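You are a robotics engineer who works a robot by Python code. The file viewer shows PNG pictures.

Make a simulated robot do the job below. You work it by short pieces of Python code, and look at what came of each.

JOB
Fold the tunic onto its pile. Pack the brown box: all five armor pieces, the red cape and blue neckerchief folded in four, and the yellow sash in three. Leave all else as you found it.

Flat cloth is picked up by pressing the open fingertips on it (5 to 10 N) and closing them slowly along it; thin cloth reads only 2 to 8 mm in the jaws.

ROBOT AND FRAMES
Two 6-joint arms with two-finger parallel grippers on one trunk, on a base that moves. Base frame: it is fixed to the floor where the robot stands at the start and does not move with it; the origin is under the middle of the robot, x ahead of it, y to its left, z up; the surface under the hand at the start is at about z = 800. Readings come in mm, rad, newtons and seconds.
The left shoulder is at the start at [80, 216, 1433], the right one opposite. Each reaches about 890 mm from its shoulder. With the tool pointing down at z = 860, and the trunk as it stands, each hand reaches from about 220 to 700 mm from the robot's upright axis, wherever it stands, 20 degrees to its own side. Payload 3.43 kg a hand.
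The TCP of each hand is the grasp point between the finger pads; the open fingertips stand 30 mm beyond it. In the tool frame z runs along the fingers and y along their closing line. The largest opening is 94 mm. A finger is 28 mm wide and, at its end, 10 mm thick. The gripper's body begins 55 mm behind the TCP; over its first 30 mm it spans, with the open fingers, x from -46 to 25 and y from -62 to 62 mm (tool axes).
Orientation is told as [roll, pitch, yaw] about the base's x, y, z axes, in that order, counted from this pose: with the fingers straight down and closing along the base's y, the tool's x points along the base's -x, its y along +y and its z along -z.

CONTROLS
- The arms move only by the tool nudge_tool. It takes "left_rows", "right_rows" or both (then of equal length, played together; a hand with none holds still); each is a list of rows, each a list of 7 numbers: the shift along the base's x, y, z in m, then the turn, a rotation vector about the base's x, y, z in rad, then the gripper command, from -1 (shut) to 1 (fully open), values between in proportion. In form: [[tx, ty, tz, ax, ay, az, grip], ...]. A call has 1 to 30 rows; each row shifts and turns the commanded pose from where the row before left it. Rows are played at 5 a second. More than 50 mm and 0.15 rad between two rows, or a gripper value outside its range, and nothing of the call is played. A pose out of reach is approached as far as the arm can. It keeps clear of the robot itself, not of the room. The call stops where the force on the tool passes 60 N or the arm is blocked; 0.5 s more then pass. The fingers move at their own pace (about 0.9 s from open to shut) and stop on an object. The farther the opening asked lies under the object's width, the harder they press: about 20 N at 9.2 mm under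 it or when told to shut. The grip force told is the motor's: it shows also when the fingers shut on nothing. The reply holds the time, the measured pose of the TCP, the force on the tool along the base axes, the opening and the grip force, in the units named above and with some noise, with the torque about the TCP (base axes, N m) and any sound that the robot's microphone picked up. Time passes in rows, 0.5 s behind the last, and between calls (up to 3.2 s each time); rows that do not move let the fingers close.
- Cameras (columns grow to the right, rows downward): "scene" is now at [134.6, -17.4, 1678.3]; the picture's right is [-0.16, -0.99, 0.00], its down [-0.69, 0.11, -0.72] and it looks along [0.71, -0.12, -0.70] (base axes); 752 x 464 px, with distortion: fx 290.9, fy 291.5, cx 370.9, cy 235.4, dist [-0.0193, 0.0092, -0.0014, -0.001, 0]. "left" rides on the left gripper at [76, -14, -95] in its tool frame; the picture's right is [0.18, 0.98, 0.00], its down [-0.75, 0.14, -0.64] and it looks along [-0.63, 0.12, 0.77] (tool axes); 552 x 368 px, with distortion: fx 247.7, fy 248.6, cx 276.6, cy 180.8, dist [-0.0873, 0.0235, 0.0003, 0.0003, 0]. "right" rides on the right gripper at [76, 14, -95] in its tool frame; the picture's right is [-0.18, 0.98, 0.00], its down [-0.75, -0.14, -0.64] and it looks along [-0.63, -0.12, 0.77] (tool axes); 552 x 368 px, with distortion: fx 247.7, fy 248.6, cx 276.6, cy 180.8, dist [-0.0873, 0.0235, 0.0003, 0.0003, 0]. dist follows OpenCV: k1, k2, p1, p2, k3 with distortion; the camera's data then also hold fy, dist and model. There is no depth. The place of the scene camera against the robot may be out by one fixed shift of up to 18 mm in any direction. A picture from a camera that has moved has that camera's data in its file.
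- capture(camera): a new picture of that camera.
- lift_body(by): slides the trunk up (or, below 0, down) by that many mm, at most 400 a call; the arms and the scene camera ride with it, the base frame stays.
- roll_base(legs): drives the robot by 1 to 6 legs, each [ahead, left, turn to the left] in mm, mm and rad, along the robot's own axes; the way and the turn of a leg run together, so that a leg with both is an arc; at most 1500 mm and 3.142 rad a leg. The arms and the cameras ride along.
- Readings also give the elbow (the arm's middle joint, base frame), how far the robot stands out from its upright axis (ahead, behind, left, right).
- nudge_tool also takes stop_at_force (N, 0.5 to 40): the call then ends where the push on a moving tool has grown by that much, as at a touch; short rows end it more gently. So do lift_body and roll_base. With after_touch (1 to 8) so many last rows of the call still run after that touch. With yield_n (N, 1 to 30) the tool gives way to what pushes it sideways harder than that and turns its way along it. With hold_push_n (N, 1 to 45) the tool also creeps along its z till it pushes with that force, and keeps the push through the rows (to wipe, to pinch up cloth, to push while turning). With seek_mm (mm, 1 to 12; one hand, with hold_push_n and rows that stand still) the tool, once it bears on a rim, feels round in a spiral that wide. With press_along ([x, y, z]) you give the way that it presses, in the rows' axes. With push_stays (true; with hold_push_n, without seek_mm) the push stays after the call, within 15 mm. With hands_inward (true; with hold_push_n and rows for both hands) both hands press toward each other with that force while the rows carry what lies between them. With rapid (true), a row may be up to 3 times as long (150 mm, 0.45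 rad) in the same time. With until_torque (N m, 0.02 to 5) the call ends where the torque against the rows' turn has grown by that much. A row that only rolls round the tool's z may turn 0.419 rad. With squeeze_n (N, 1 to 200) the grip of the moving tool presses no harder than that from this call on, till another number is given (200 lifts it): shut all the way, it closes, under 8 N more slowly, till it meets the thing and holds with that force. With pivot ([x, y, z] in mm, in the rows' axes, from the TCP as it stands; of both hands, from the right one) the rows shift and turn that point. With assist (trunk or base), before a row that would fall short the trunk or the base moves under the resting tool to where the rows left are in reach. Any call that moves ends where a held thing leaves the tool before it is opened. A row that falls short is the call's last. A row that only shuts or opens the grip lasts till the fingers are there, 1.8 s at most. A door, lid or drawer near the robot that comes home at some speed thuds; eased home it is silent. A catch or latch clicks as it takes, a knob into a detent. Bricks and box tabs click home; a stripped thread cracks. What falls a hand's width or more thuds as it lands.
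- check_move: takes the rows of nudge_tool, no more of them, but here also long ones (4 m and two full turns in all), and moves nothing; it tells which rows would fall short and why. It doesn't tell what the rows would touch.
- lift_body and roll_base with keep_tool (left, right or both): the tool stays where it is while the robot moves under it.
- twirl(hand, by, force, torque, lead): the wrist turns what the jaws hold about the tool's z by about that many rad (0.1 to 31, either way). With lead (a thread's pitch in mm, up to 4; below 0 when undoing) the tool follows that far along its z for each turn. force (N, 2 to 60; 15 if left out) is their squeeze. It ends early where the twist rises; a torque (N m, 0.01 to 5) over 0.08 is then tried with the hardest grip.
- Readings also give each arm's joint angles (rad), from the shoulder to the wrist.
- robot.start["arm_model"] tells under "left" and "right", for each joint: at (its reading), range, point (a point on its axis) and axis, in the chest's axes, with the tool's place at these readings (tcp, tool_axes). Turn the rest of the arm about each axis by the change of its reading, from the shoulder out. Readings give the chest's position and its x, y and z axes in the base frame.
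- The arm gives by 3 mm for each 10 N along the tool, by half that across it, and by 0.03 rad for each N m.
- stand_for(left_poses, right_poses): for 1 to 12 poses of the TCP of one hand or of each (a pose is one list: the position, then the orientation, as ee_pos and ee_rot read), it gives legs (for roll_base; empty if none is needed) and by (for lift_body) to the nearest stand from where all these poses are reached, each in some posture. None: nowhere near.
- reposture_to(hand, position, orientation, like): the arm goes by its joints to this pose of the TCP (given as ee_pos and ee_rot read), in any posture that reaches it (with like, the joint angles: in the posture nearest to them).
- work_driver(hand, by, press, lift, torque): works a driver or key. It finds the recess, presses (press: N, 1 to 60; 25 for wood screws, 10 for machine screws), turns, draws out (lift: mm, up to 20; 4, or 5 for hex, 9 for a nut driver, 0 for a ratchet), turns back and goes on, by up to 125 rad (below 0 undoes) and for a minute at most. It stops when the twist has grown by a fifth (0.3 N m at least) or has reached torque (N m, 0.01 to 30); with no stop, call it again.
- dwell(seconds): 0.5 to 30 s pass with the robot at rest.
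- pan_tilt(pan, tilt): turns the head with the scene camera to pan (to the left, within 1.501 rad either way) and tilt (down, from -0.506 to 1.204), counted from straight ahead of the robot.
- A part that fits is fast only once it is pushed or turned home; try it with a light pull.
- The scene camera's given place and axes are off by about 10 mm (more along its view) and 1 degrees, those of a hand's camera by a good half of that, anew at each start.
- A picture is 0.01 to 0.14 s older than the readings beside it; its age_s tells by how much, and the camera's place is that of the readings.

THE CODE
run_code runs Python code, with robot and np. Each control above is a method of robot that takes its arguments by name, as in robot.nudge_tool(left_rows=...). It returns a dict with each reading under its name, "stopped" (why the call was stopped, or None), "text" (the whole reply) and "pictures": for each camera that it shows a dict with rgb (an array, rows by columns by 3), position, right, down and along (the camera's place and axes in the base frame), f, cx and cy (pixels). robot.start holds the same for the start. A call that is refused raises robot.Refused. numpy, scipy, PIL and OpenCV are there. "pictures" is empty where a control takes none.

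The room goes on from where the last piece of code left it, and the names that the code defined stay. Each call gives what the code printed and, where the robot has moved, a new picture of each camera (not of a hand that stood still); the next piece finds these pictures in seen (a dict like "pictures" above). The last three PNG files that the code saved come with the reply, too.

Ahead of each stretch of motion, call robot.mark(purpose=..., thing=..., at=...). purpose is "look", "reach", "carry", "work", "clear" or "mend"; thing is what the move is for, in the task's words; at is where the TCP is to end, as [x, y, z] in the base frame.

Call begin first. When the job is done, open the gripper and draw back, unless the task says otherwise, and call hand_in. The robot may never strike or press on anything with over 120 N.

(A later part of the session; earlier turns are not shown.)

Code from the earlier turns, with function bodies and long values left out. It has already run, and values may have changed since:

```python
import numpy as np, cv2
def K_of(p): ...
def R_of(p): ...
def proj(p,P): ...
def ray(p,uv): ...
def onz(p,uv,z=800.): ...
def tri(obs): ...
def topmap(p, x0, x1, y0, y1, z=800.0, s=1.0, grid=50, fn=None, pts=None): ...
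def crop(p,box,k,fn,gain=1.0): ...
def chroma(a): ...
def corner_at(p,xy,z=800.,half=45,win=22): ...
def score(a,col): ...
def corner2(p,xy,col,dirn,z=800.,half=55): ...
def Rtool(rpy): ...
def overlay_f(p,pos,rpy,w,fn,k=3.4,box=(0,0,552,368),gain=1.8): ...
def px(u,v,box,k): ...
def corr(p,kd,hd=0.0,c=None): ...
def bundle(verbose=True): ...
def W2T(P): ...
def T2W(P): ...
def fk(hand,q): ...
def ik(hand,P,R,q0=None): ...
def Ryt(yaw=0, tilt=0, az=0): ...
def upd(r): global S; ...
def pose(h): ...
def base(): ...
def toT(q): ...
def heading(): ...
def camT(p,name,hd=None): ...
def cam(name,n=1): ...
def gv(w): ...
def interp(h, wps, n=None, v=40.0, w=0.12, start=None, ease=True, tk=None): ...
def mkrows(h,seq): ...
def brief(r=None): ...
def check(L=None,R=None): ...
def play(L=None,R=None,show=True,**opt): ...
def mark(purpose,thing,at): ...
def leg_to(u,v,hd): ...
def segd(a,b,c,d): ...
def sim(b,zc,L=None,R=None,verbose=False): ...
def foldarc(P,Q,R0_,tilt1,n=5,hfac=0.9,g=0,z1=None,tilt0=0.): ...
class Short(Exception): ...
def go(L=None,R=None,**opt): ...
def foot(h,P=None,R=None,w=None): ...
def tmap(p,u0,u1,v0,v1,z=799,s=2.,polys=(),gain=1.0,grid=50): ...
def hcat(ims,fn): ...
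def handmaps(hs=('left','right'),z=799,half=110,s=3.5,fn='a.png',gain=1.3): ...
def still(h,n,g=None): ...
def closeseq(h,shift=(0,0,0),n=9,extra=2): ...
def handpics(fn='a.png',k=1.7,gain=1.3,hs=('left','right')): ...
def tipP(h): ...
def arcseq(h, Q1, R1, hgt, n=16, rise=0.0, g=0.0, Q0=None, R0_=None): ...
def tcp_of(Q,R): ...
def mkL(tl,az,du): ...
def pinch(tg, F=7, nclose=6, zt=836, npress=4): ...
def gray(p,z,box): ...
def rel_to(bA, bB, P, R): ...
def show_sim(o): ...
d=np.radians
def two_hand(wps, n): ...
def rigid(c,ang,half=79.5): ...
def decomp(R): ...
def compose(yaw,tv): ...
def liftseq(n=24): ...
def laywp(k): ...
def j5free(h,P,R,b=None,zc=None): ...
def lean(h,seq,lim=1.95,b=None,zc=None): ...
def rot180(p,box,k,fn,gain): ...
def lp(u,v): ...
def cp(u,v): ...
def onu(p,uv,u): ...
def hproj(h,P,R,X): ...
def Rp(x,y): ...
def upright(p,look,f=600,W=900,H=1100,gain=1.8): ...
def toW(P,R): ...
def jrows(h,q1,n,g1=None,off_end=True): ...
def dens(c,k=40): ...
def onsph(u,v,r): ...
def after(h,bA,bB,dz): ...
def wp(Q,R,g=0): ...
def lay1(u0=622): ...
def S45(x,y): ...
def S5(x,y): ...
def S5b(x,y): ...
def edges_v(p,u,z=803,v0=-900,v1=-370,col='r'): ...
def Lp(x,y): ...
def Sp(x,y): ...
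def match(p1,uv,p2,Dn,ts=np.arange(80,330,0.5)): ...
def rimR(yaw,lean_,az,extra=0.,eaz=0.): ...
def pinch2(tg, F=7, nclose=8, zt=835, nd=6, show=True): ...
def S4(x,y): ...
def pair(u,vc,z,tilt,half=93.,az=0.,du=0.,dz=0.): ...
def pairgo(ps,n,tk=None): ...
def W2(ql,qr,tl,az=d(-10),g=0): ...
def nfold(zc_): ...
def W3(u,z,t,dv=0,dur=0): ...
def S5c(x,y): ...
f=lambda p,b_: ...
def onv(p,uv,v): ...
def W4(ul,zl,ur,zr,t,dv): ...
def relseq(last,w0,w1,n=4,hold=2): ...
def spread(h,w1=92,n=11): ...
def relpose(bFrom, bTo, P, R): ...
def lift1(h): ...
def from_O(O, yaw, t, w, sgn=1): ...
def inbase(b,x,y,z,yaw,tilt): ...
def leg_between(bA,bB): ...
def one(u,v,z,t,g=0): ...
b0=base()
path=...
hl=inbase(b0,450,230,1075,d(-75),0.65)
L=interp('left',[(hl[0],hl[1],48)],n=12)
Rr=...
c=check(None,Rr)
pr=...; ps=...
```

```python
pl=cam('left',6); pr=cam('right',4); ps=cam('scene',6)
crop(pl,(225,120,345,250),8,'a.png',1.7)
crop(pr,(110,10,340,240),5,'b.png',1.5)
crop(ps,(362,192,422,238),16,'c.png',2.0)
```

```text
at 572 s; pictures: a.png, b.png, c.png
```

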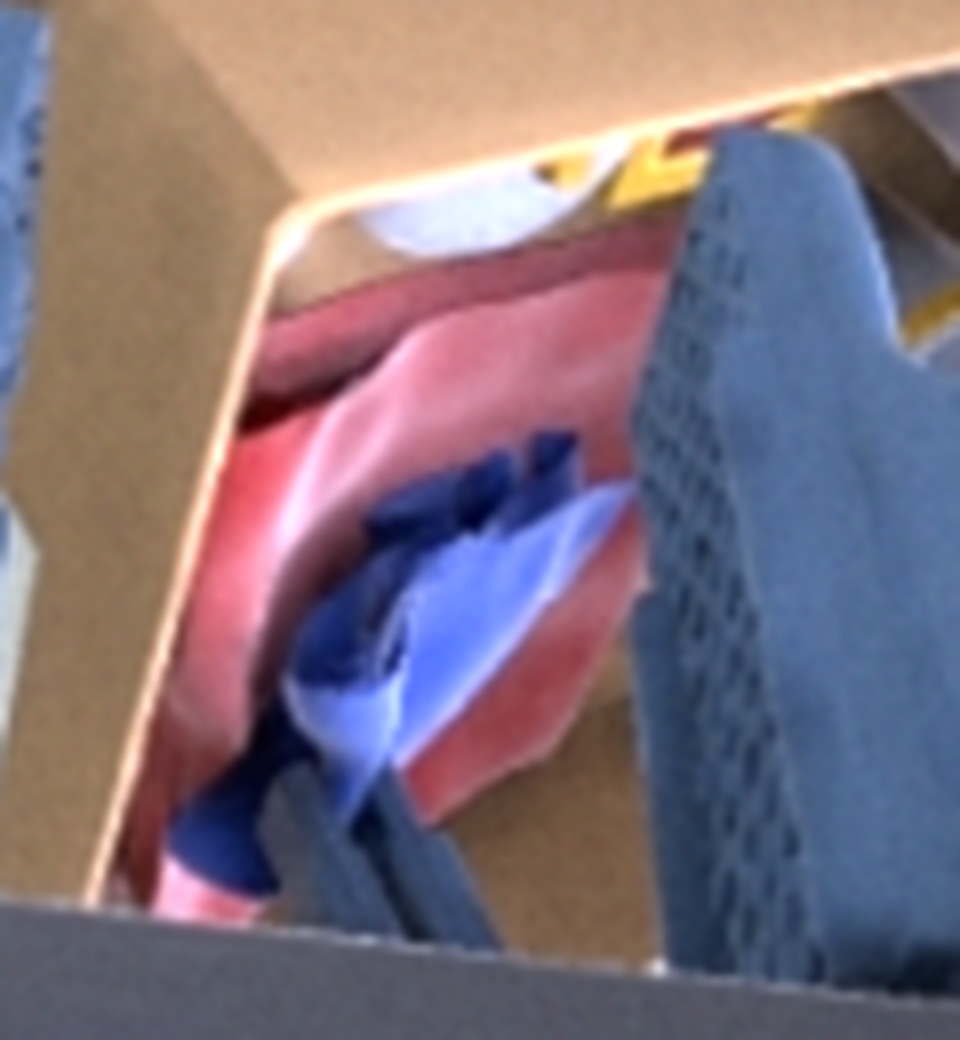

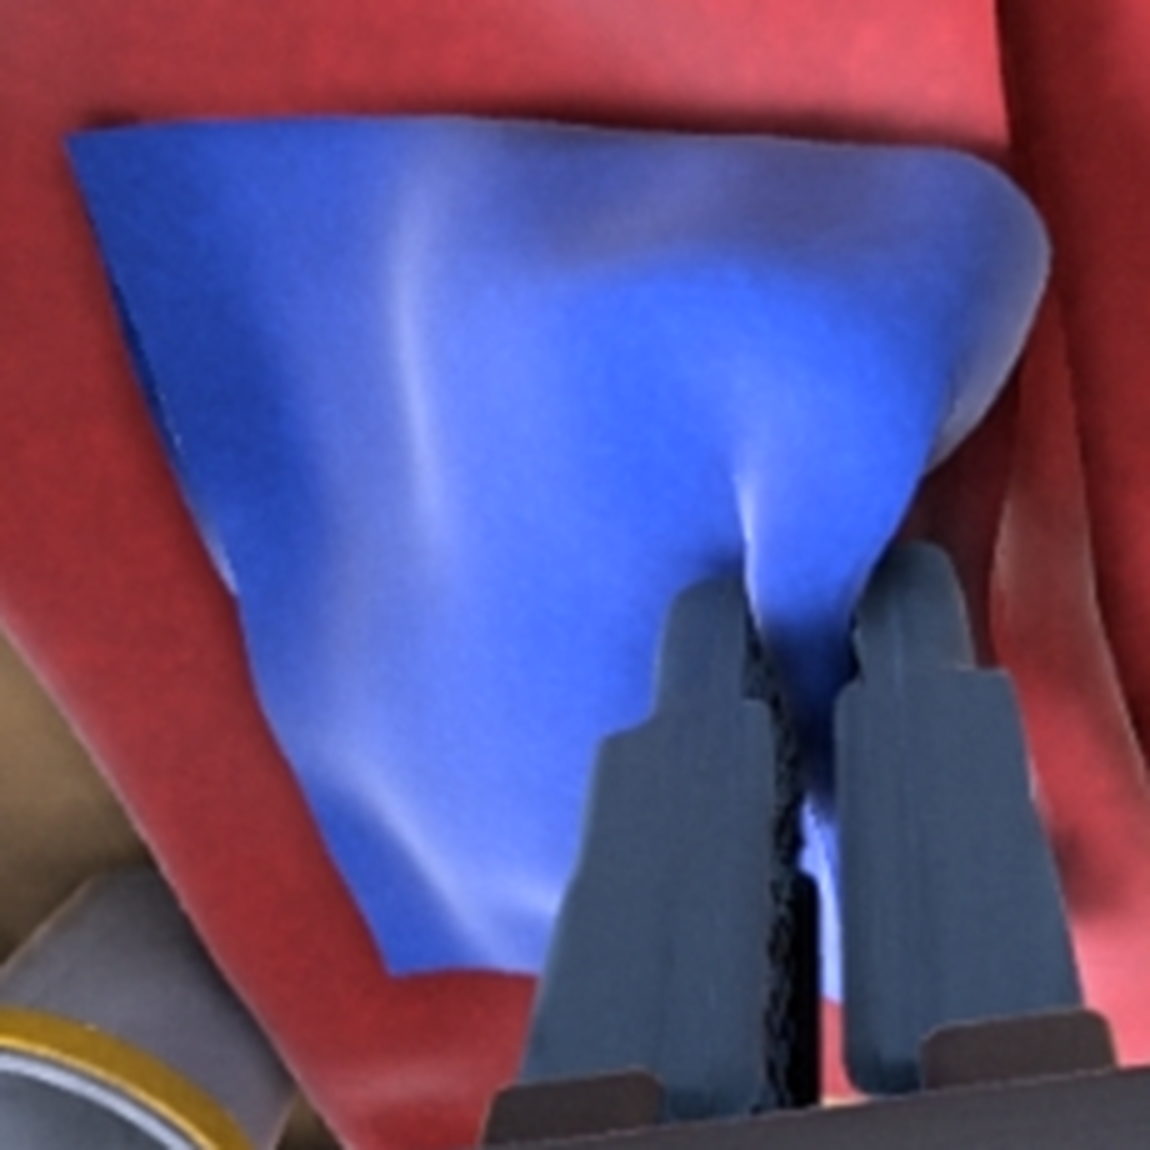

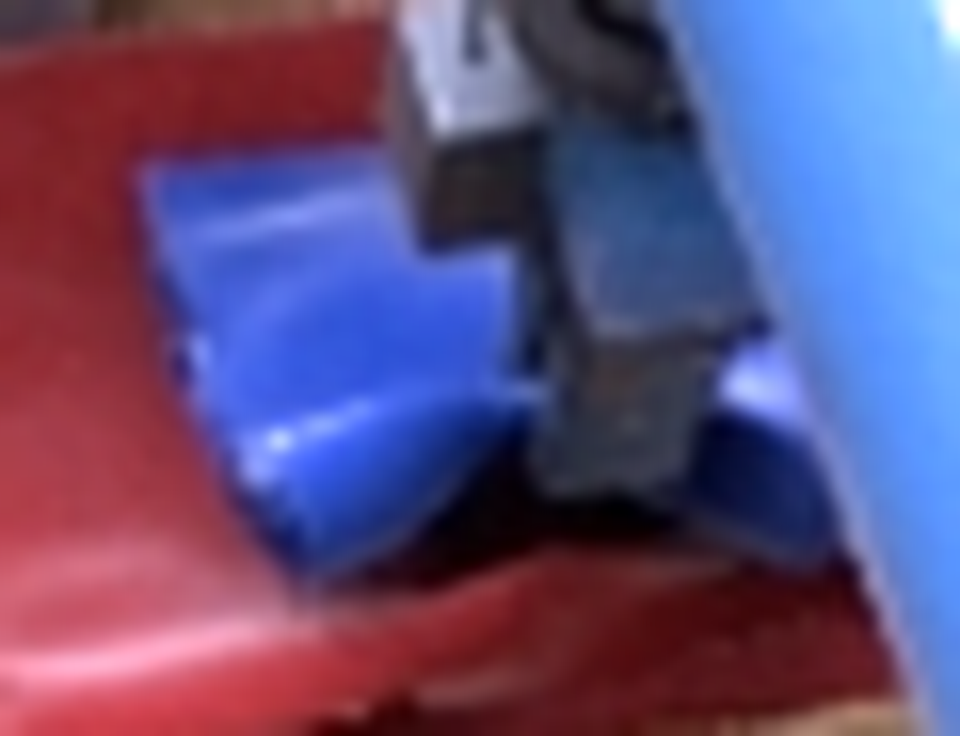

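```python
Rr=interp('right',[one(985,-1222,925,0.4),one(1050,-1228,975,0.65),one(1100,-1232,985,0.78)],n=13)
c=check(None,Rr); print(c)
if c.startswith('every'):
    mark('mend','blue neckerchief',Rr[-1][0]); go(None,Rr)
    ps=cam('scene',5); pr=cam('right',3); pl=cam('left',5)
    crop(ps,(345,135,445,225),10,'a.png',1.9); crop(pr,(190,0,440,240),4,'b.png',1.6); crop(pl,(260,100,420,260),6,'c.png',1.7)
```

```text
every row is in reach
t=575.1 stopped=None base=[276.317, -1000.932, -0.225] chest z=1315.8
 left: P=[766.5, -877.7, 985.5] z=[0.59, -0.13, -0.8] y=[0.81, 0.09, 0.58] F=[-0.2, 1.0, -0.8] w=47.6 gf=0.1 q=[0.052, -0.122, 0.0, 2.473, 0.031, -1.702, -1.346]
 right: P=[1084.1, -1232.5, 1000.9] z=[0.7, 0.0, -0.71] y=[-0.71, -0.0, -0.7] F=[-0.3, 1.7, 0.2] w=10.5 gf=15.6 q=[-0.218, 0.922, 0.0, 0.829, 0.002, -0.972, -1.578]
 right joints allow a turn about the tool's z of: [4.538, -1.396]
at 576 s; pictures: scene, right, a.png, b.png, c.png
```

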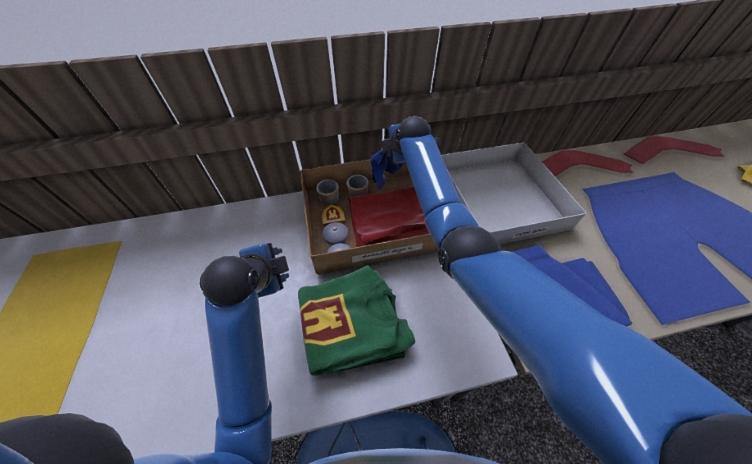

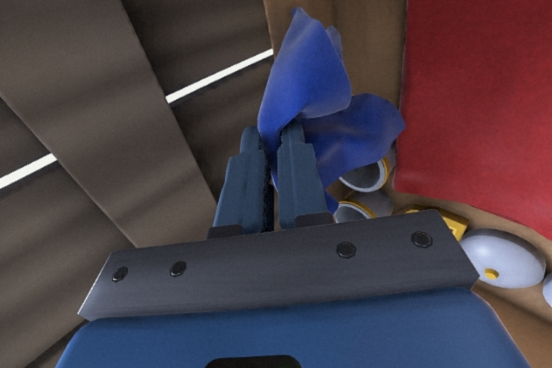

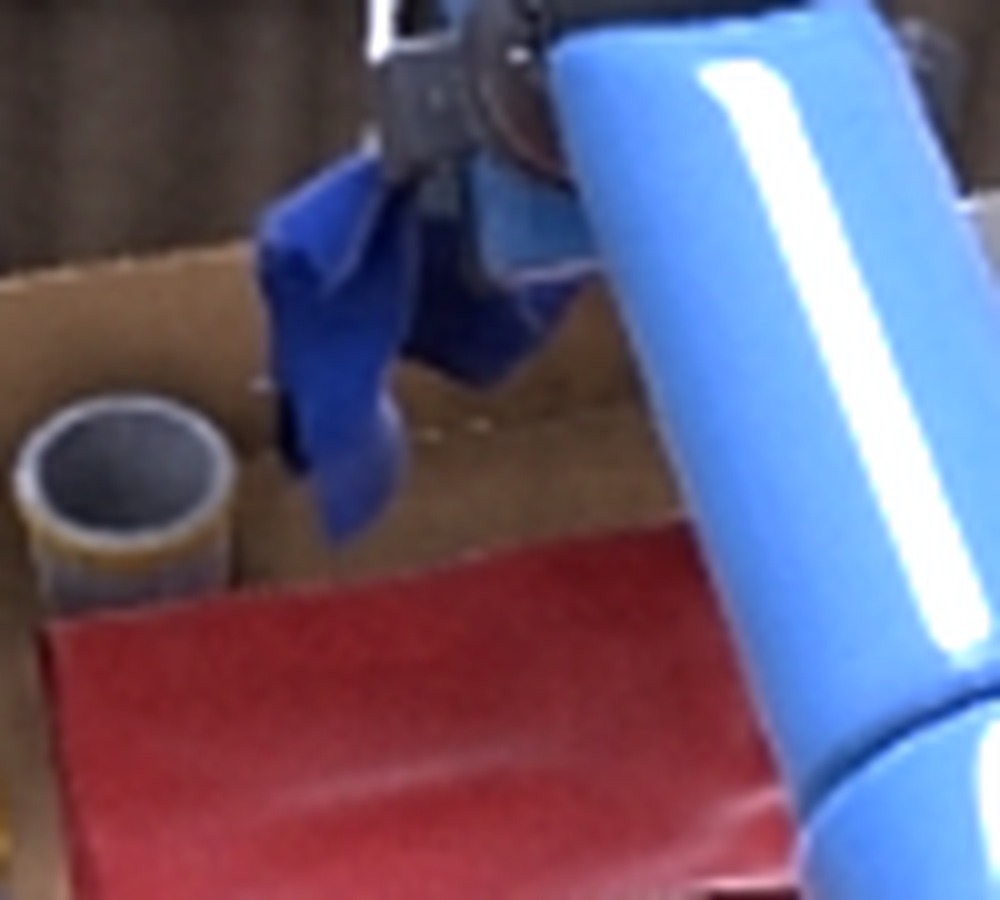

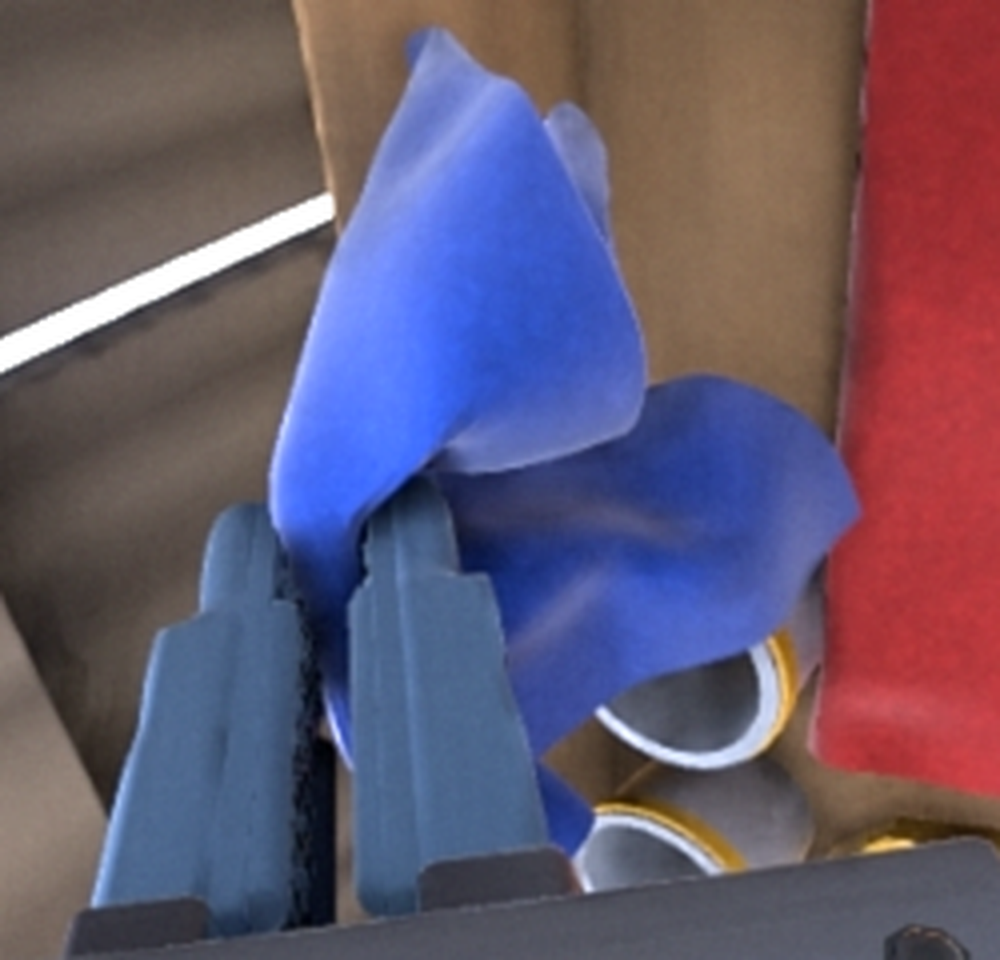

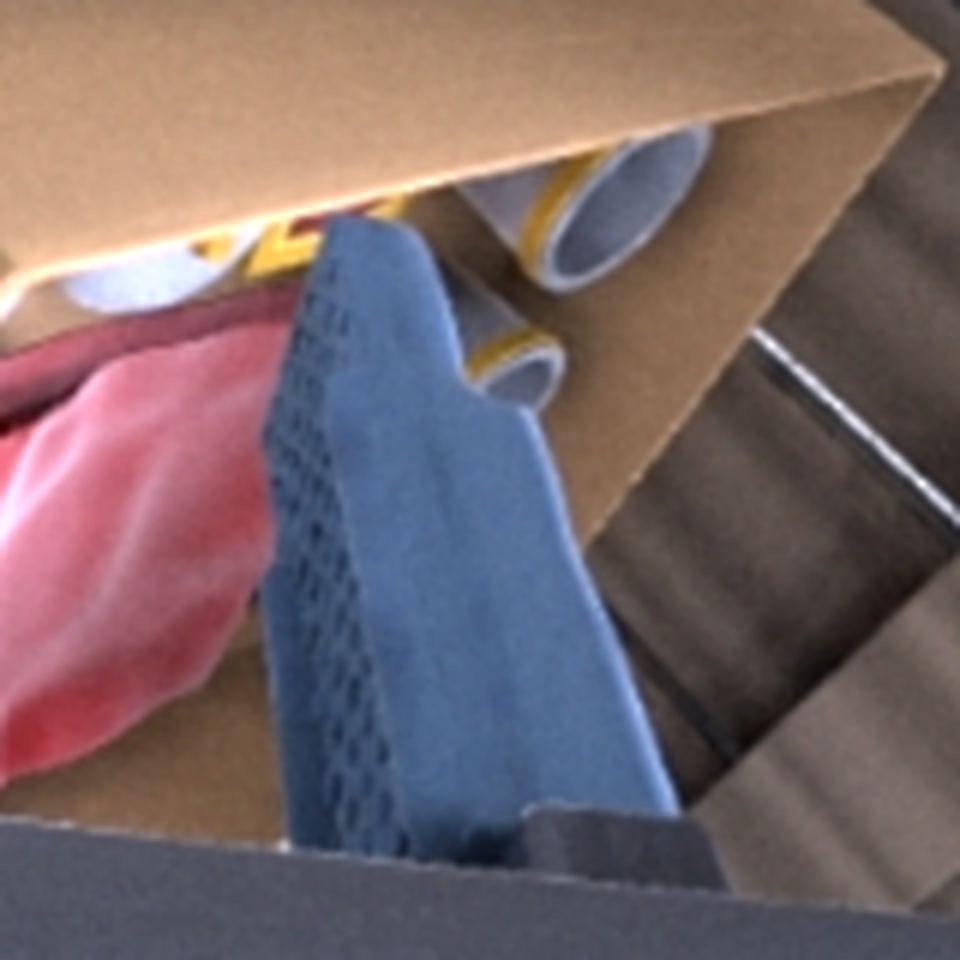

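```python
print(tri([(ps,(378.8,189.5)),(pr,(404.5,127.5))]))
print(tri([(ps,(345+400/10,135+450/10)),(pr,(190+730/4,378/4))]))
print(tri([(ps,(345+485/10,135+385/10)),(pr,(190+585/4,110/4))]))
print(tri([(ps,(345+298/10,135+472/10)),(pr,(190+590/4,830/4))]))
print(tipP('right'))
print([np.round(onz(pr,(404,y),z)) for y in (20,100,180) for z in (812,820)])
```

```text
(array([ 1076.43637743, -1186.51908651,   852.91921189]), [array([-0.2, -0.2]), array([ 1.1, -0.6])])
(array([ 1105.33813156, -1215.49458257,   861.71085498]), [array([0., 0.]), array([-0.2,  0.1])])
(array([ 1160.06609077, -1262.32475654,   832.8757853 ]), [array([0.2, 0.3]), array([-1.2,  1. ])])
(array([ 1068.94762209, -1163.77388894,   929.05824965]), [array([-2.5, -8.1]), array([32.4, -8. ])])
[ 1099.52934054 -1232.51063262   985.25993344]
[array([[ 1103., -1264.,   812.]]), array([[ 1100., -1265.,   820.]]), array([[ 1096., -1192.,   812.]]), array([[ 1093., -1195.,   820.]]), array([[ 1082., -1090.,   812.]]), array([[ 1080., -1097.,   820.]])]
at 576 s; pictures: none, as the robot has not moved
```

```python
Rr=interp('right',[one(1106,-1230,956,0.82),one(1078,-1228,945,0.75),one(1030,-1225,941,0.6),one(988,-1222,934,0.48),one(953,-1220,908,0.33),one(929,-1220,878,0.2),one(918,-1220,858,0.12)],n=24)
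c=check(None,Rr); print(c)
print([tuple(np.round((x[0]+22*x[1][:,2])[[0,2]]).astype(int)) for x in Rr])
if c.startswith('every'):
    mark('carry','blue neckerchief',Rr[-1][0]); go(None,Rr)
    ps=cam('scene',5); pr=cam('right',3); pl=cam('left',5)
    crop(pl,(215,130,335,250),8,'a.png',1.7)
    tmap(pr,840,1160,-1360,-1080,z=822,s=3.2,gain=1.6,grid=25,polys=foot('right')).save('b.png')
    crop(ps,(360,192,425,245),15,'c.png',2.0)
```

```text
every row is in reach
[(np.int64(1102), np.int64(978)), (np.int64(1105), np.int64(967)), (np.int64(1106), np.int64(957)), (np.int64(1101), np.int64(951)), (np.int64(1086), np.int64(946)), (np.int64(1073), np.int64(944)), (np.int64(1062), np.int64(943)), (np.int64(1051), np.int64(943)), (np.int64(1039), np.int64(942)), (np.int64(1027), np.int64(941)), (np.int64(1014), np.int64(939)), (np.int64(1001), np.int64(937)), (np.int64(989), np.int64(934)), (np.int64(980), np.int64(931)), (np.int64(971), np.int64(925)), (np.int64(963), np.int64(918)), (np.int64(955), np.int64(910)), (np.int64(948), np.int64(903)), (np.int64(941), np.int64(895)), (np.int64(934), np.int64(886)), (np.int64(929), np.int64(877)), (np.int64(923), np.int64(869)), (np.int64(920), np.int64(862)), (np.int64(918), np.int64(858))]
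t=581.6 stopped=None base=[276.317, -1000.932, -0.225] chest z=1315.8
 left: P=[766.6, -877.7, 985.4] z=[0.59, -0.13, -0.8] y=[0.81, 0.09, 0.58] F=[2.3, 1.1, -1.2] w=47.6 gf=0.0 q=[0.052, -0.122, 0.0, 2.473, 0.031, -1.702, -1.344]
 right: P=[916.0, -1219.3, 880.0] z=[0.12, 0.0, -0.99] y=[-0.99, 0.01, -0.12] F=[1.9, 0.7, 0.6] w=10.2 gf=15.0 q=[-0.241, 0.702, 0.0, 1.049, -0.002, -1.63, -1.548]
 right joints allow a turn about the tool's z of: [4.538, -1.396]
at 582 s; pictures: scene, right, a.png, b.png, c.png
```

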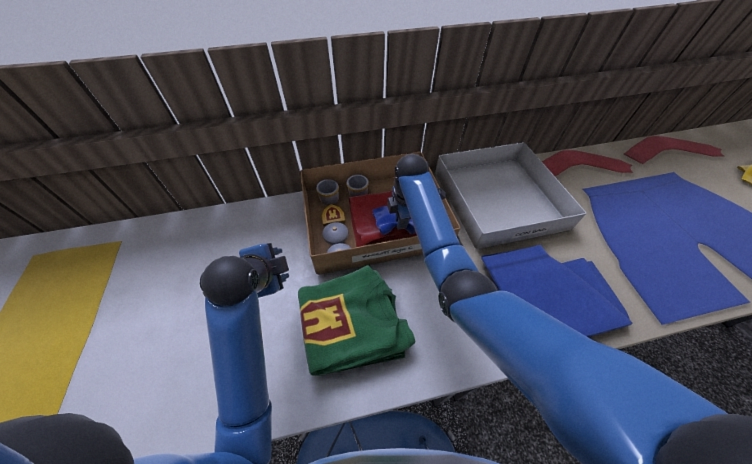

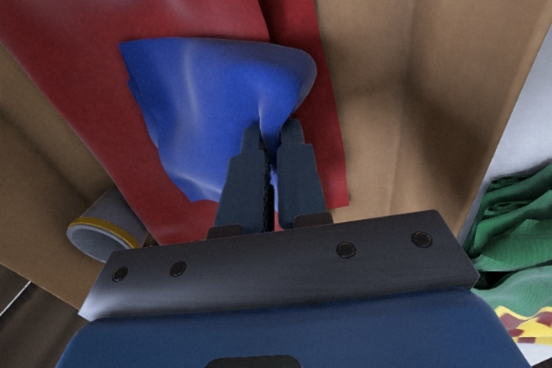

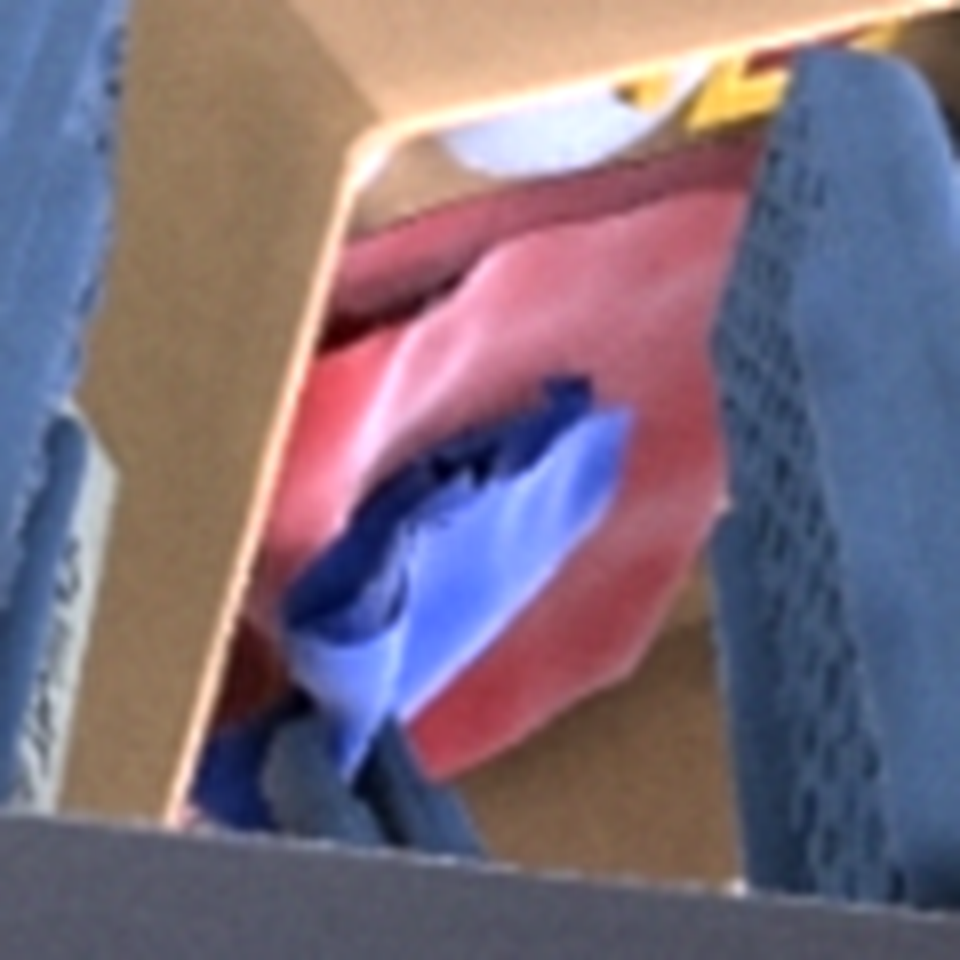

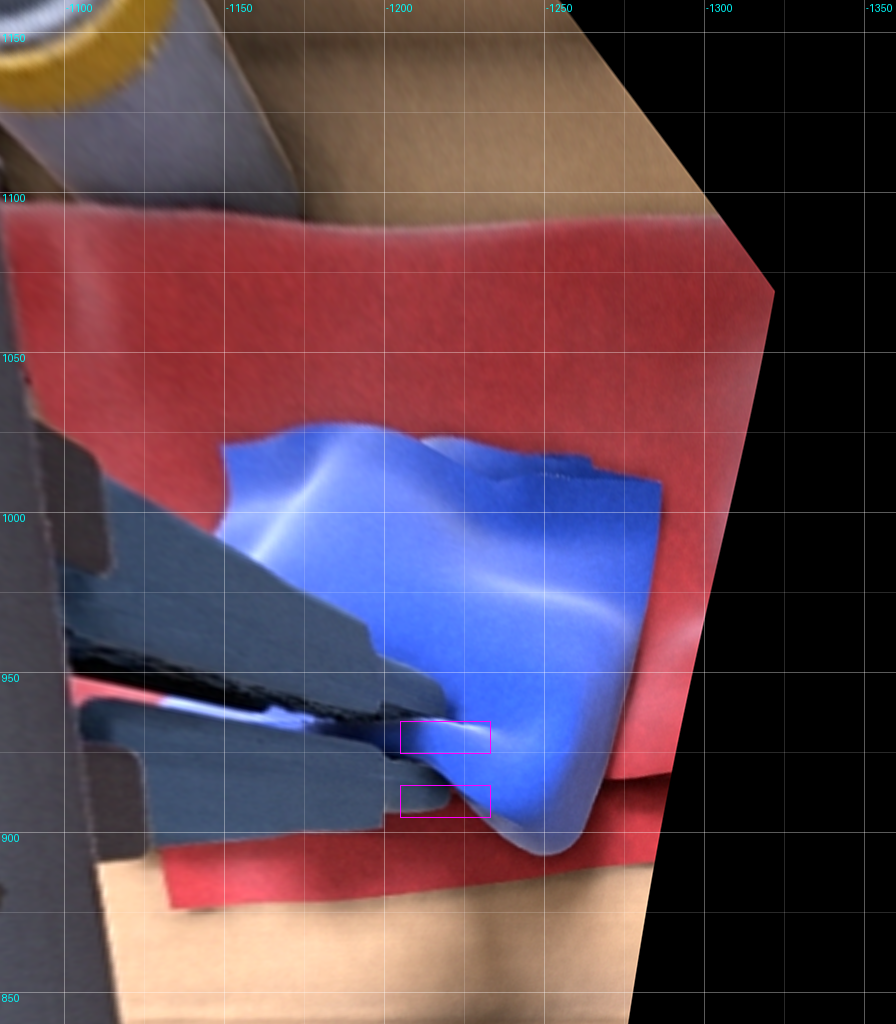

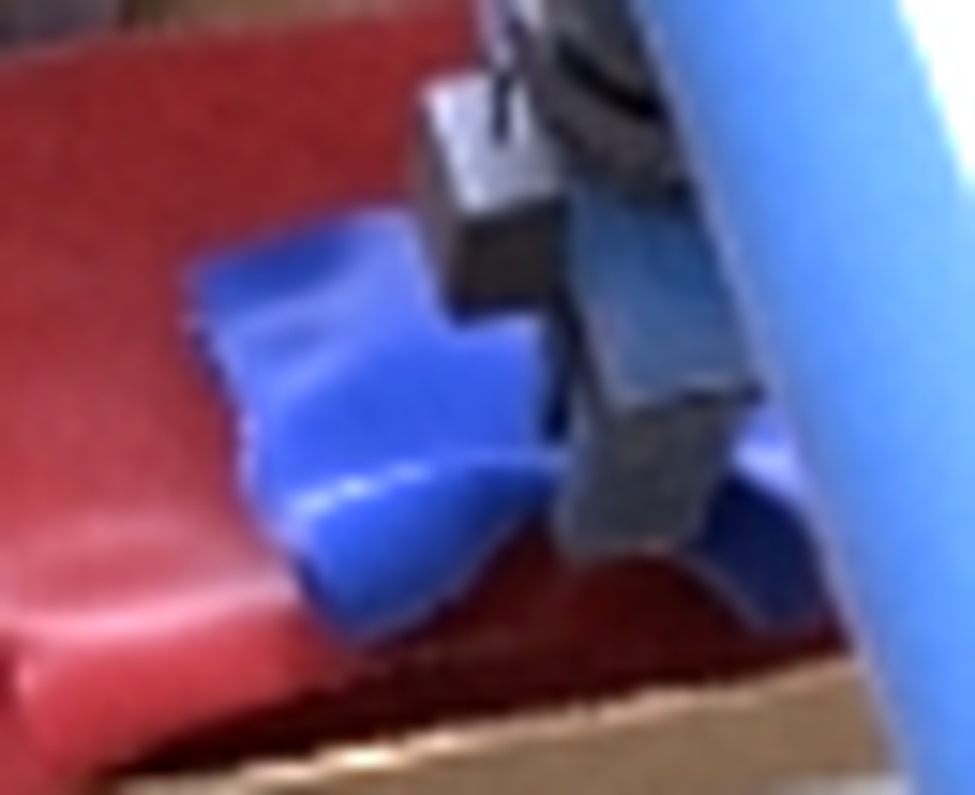

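```python
P,R=pose('right')[:2]
R1=Ryt(d(90),0.06,0)
P1=P+np.array([2,0,-8.])
Rr=interp('right',[(P1,R1,0)],n=2,ease=False)
for i in range(1,6):
    w=10+40*i/5; Rr.append((P1+[-(w-10)/2,0,0],R1,w))
Rr+=[Rr[-1]]*2
Rr+=interp('right',[(P1+[-18,0,30],Ryt(d(90),0.15,0),50),(P1+[-10,0,85],Ryt(d(90),0.4,0),48)],n=6,start=Rr[-1])
c=check(None,Rr); print(c)
if c.startswith('every'):
    mark('clear','blue neckerchief',Rr[-1][0]); go(None,Rr)
    ps=cam('scene',5); pr=cam('right',4); pl=cam('left',5)
    crop(pl,(215,130,335,250),8,'a.png',1.7)
    tmap(pr,820,1160,-1360,-1080,z=828,s=3.2,gain=1.6,grid=25).save('b.png')
    crop(ps,(360,192,425,245),15,'c.png',2.0)
```

```text
every row is in reach
t=585.1 stopped=None base=[276.317, -1000.932, -0.225] chest z=1315.8
 left: P=[766.6, -877.8, 985.5] z=[0.59, -0.13, -0.8] y=[0.81, 0.09, 0.58] F=[2.8, 1.3, -1.6] w=47.6 gf=0.0 q=[0.052, -0.122, 0.0, 2.473, 0.031, -1.702, -1.344]
 right: P=[908.0, -1220.0, 957.2] z=[0.39, 0.0, -0.92] y=[-0.92, -0.0, -0.39] F=[-1.4, 0.0, 1.1] w=48.3 gf=0.1 q=[-0.241, 0.555, 0.0, 1.515, -0.007, -1.672, -1.555]
 right joints allow a turn about the tool's z of: [4.538, -1.396]
at 585 s; pictures: scene, right, a.png, b.png, c.png
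```

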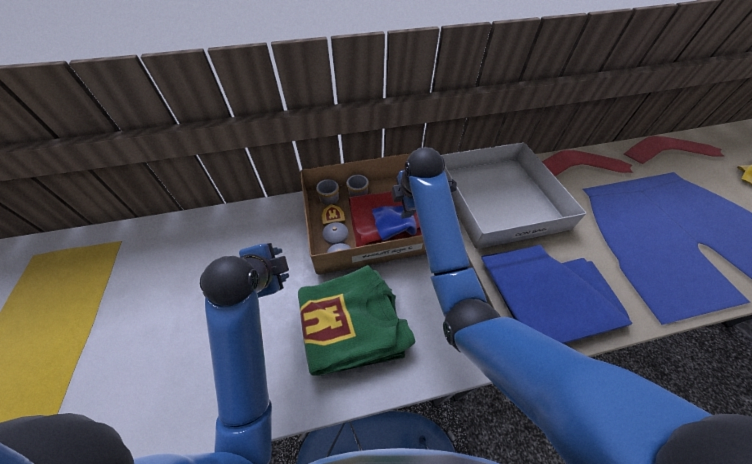

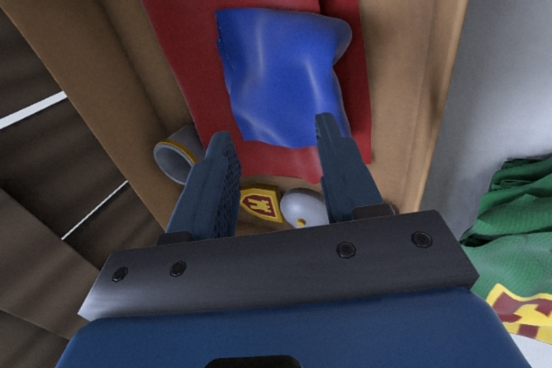

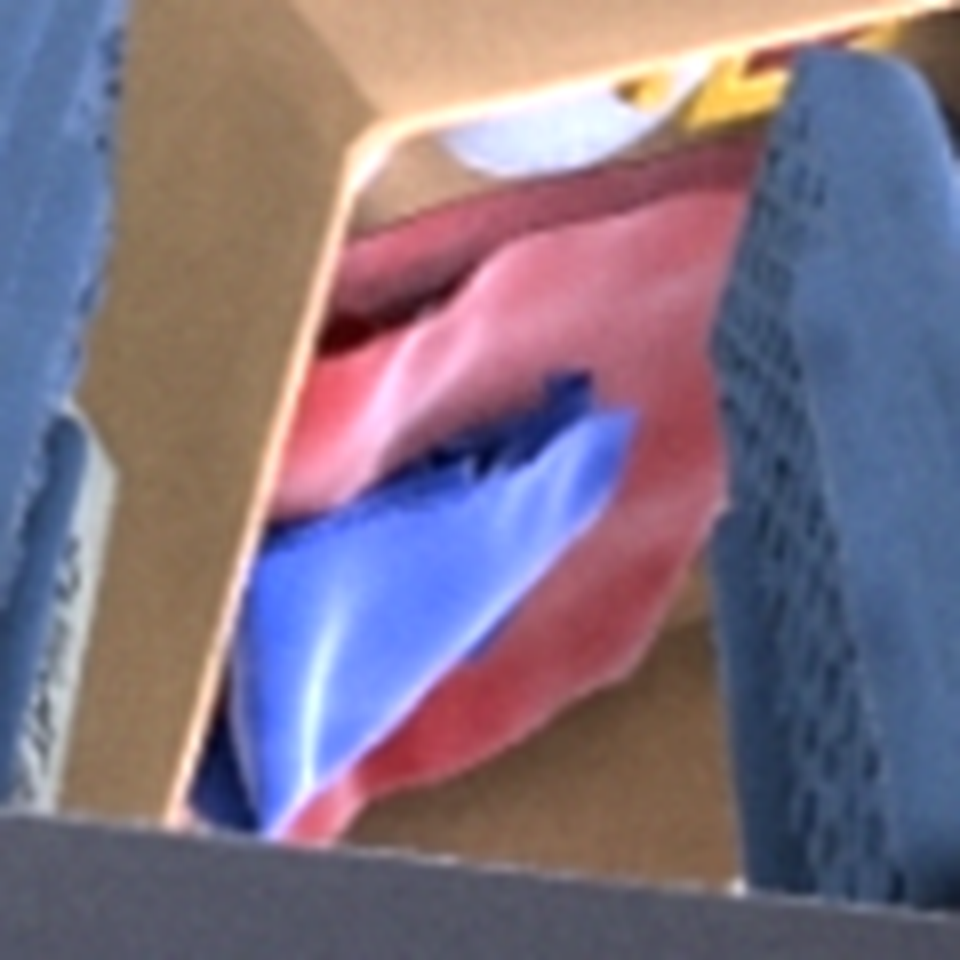

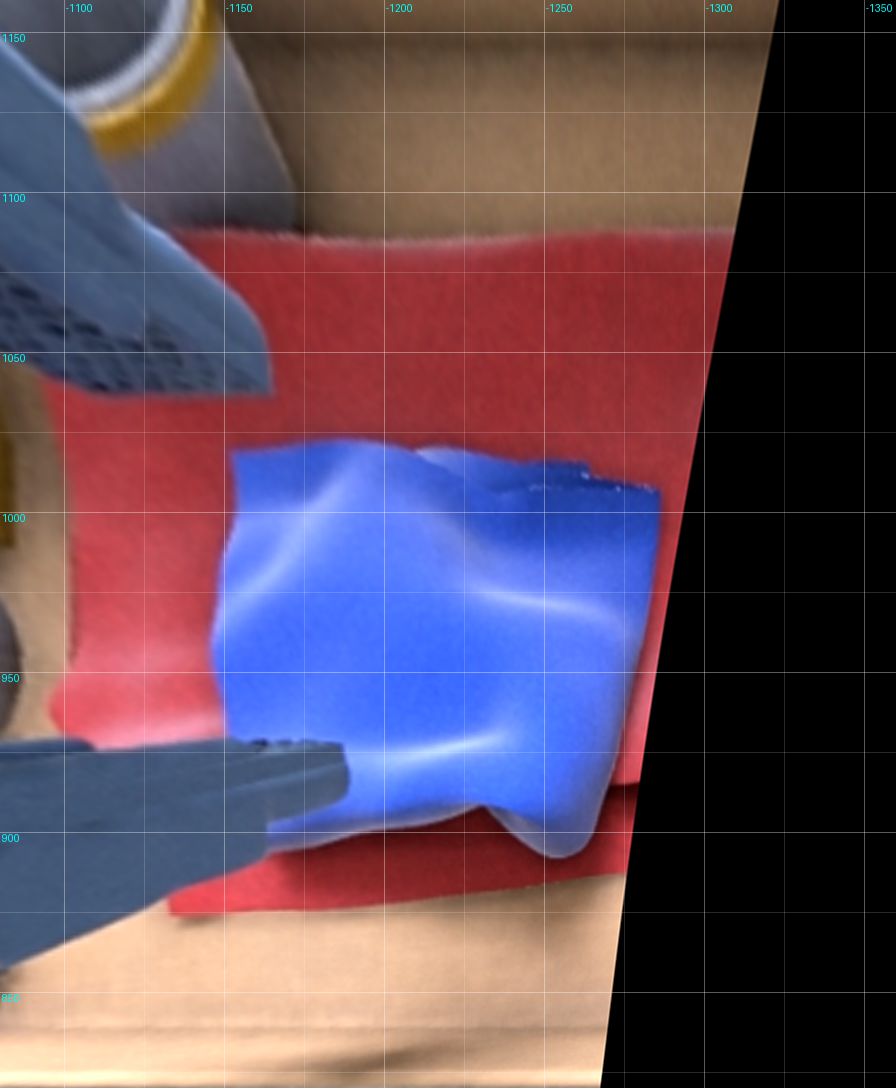

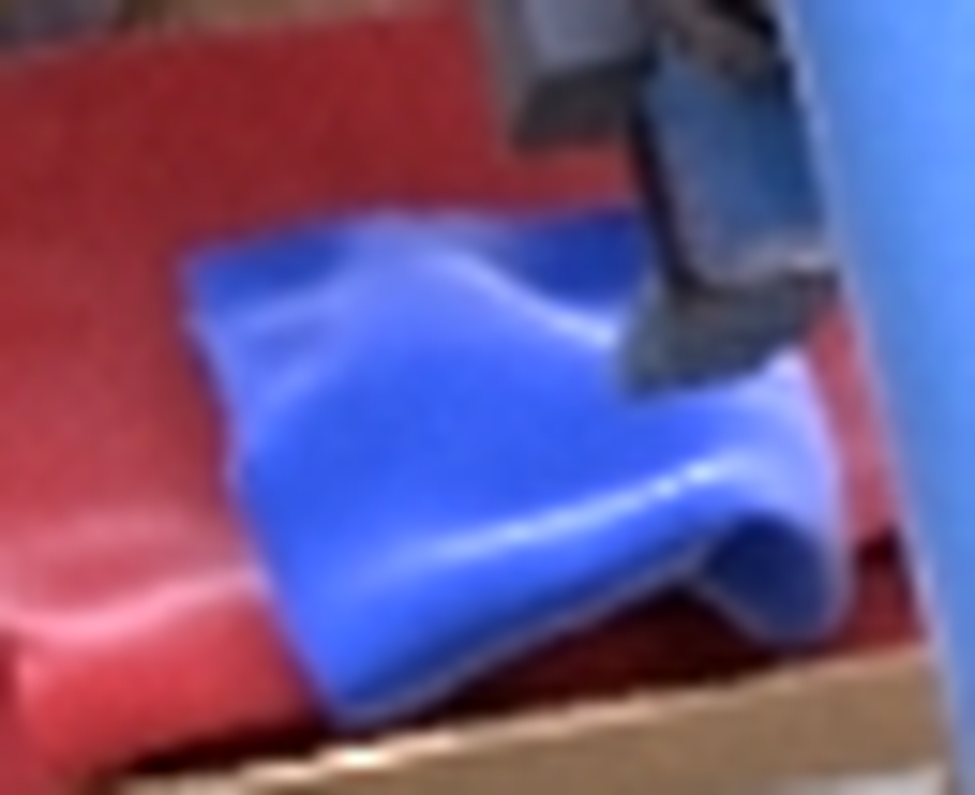

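```python
crop(pr,(200,0,380,170),6,'a.png',1.6)
def sc(x,y): return (360+x/15,192+y/15)
for nm,s_,T_ in [('far-left',sc(188,265),(1019,-1152)),('kink',sc(690,560),(908,-1231)),('lobe',sc(800,648),(892,-1254)),('far mid',sc(390,215),(1023,-1187)),('left mid',sc(232,470),(958,-1146)),('ridge r',sc(700,470),(930,-1238)),('ridge far',sc(600,330),(975,-1232))]:
    q=proj(pr,np.array([[T_[0],T_[1],828.]]))
    print(nm,np.round(q),tri([(ps,s_),(pr,tuple(np.array(q).reshape(-1)[:2]))]))
print('near-left',onz(ps,sc(345,722),820),onz(ps,sc(345,722),830))
```

```text
far-left [[244. 141.]] (array([ 1017.79848311, -1152.20558838,   827.1305662 ]), [array([-0.1, -0.4]), array([ 1.1, -0.5])])
kink [[332.  66.]] (array([  907.17825597, -1232.49266473,   835.31148486]), [array([0.3, 0.3]), array([-1.1,  1. ])])
lobe [[351.  34.]] (array([  893.36587551, -1252.28690334,   819.11415664]), [array([-0., -0.]), array([ 0.1, -0.1])])
far mid [[232. 114.]] (array([ 1010.20295487, -1194.7043151 ,   841.30110761]), [array([-0.2, -0.6]), array([ 1.7, -0.7])])
left mid [[292. 148.]] (array([  956.48834647, -1147.84558895,   830.1428071 ]), [array([-0.1, -0.1]), array([ 0.4, -0.2])])
ridge r [[306.  60.]] (array([  927.37269128, -1240.20130627,   837.954286  ]), [array([0.2, 0.2]), array([-0.8,  0.8])])
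ridge far [[261.  70.]] (array([  974.03550181, -1232.59495064,   831.08693275]), [array([0.1, 0.2]), array([-0.6,  0.4])])
near-left [[  895.36124592 -1157.21610211   820.        ]] [[  888.40599376 -1155.21192377   830.        ]]
at 585 s; pictures: a.png
```

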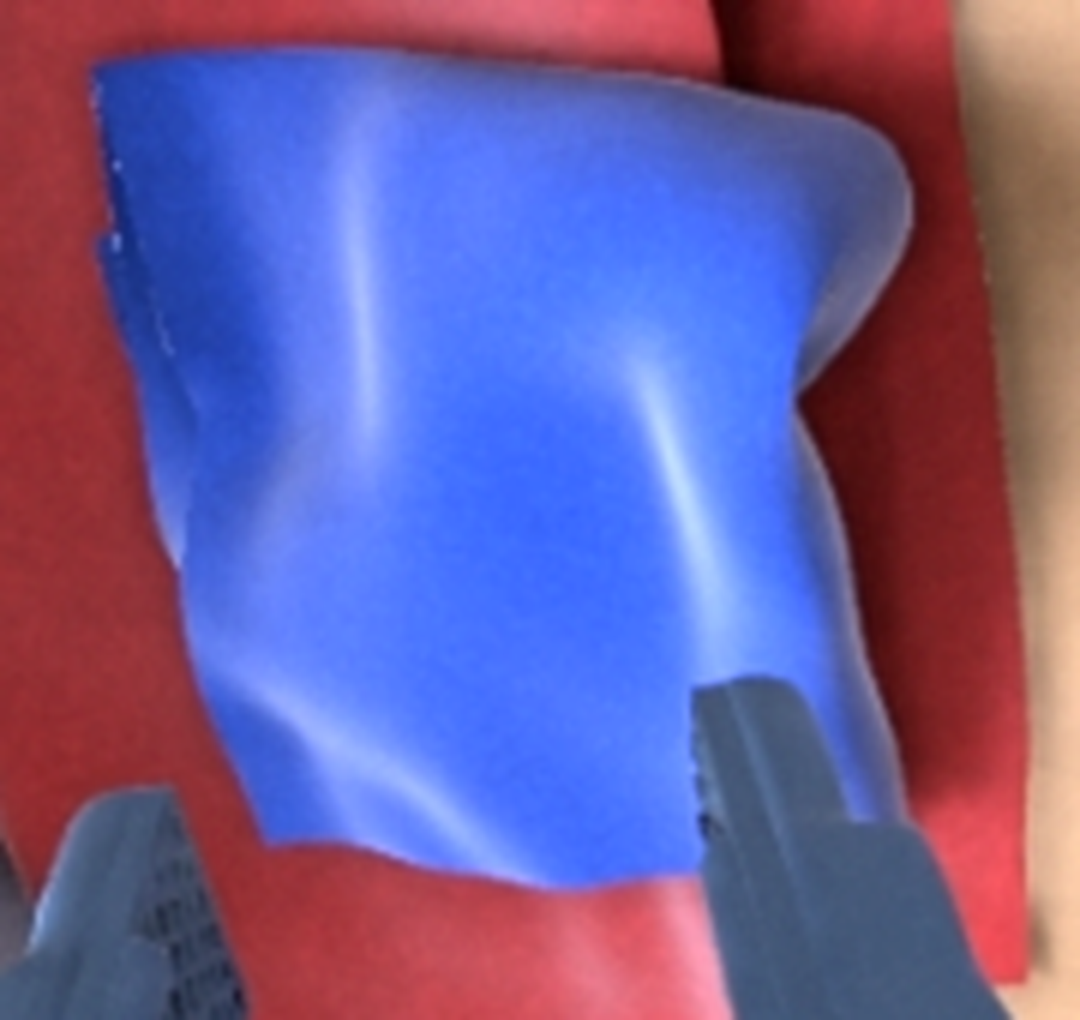

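```python
def Rlr(side,t_fwd,t_in):
    # yaw -90 (left) / +90 (right); fingers lean forward by t_fwd and toward the other hand by t_in
    sg=-1 if side=='left' else 1
    zdir=np.array([np.sin(t_fwd),sg*np.sin(t_in)])
    t=np.arcsin(min(1,np.linalg.norm(zdir))); az=np.arctan2(zdir[1],zdir[0])
    return Ryt(d(90*sg),t,az)
HL=wp(np.array([906,-1164,885.]),Rlr('left',0.12,0.14),42); HR=wp(np.array([905,-1256,885.]),Rlr('right',0.12,0.14),42)
print(HL[0],HR[0],np.round(HL[1][:,2],2),np.round(HR[1][:,2],2))
L=interp('left',[wp(np.array([850,-1020,975.]),Rlr('left',0.5,0.16),44),wp(np.array([895,-1140,935.]),Rlr('left',0.28,0.15),42),HL],n=14)
Rr=interp('right',[wp(np.array([908,-1262,925.]),Rlr('right',0.28,0.14),42),HR],n=14)
c=check(L,Rr); print(c)
show_sim(sim(base(),1315.8,L,Rr))
print([round(float(np.linalg.norm(x[0]-y[0]))) for x,y in zip(L,Rr)])
```

```text
[  903.36633144 -1160.93005148   906.62496719] [  902.36633144 -1259.06994852   906.62496719] [ 0.12 -0.14 -0.98] [ 0.12  0.14 -0.98]
every row is in reach
err 0.0 0.0 elbow 1.15 2.44 1.15 1.5 j5 -1.84 -1.76 col 234.0 342.0 gap 112.0
[362, 346, 328, 308, 287, 265, 240, 211, 182, 155, 133, 115, 103, 98]
at 585 s; pictures: scene
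```

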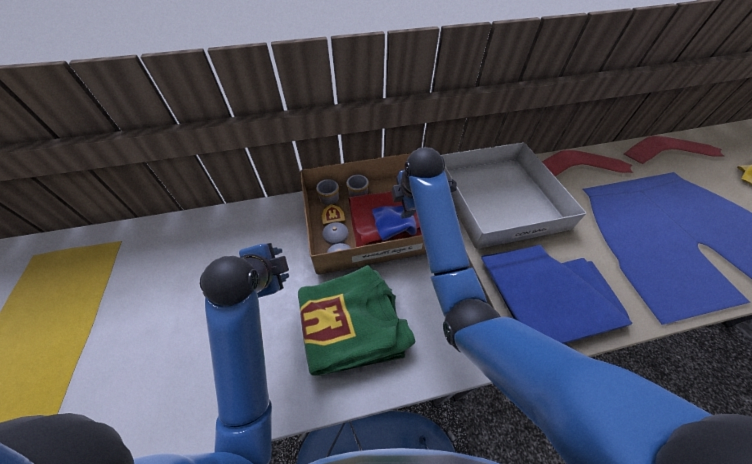

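```python
HL=wp(np.array([906,-1164,885.]),Rlr('left',0.04,0.14),42); HR=wp(np.array([905,-1256,885.]),Rlr('right',0.04,0.14),42)
L=interp('left',[wp(np.array([850,-1020,975.]),Rlr('left',0.5,0.16),44),wp(np.array([895,-1140,930.]),Rlr('left',0.24,0.15),42),HL],n=14)
Rr=interp('right',[wp(np.array([908,-1262,922.]),Rlr('right',0.24,0.14),42),HR],n=14)
c=check(L,Rr); print(c)
if c.startswith('every'):
    mark('mend','blue neckerchief',Rr[-1][0]); go(L,Rr)
    pr=cam('right',4); pl=cam('left',4)
    handpics('a.png',k=1.7,gain=1.5)
    hcat([tmap(pl,840,1060,-1310,-1100,z=826,s=4.2,gain=1.6,grid=25,polys=foot('left')),tmap(pr,840,1060,-1310,-1100,z=826,s=4.2,gain=1.6,grid=25,polys=foot('right'))],'b.png')
```

```text
every row is in reach
t=589.0 stopped=None base=[276.317, -1000.932, -0.225] chest z=1315.7
 left: P=[905.2, -1160.6, 906.5] z=[0.04, -0.14, -0.99] y=[1.0, 0.0, 0.04] F=[-0.1, 1.9, 0.5] w=42.5 gf=0.1 q=[-0.358, 0.738, 0.0, 1.065, 0.094, -1.693, -0.974]
 right: P=[903.8, -1258.3, 906.8] z=[0.04, 0.14, -0.99] y=[-1.0, 0.0, -0.04] F=[0.0, 0.5, -0.9] w=42.2 gf=0.1 q=[-0.126, 0.737, 0.0, 1.068, 0.148, -1.777, -1.637]
 left joints allow a turn about the tool's z of: [1.92, -3.84] | right joints allow a turn about the tool's z of: [4.538, -1.222]
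at 589 s; pictures: scene, right, left, a.png, b.png
```

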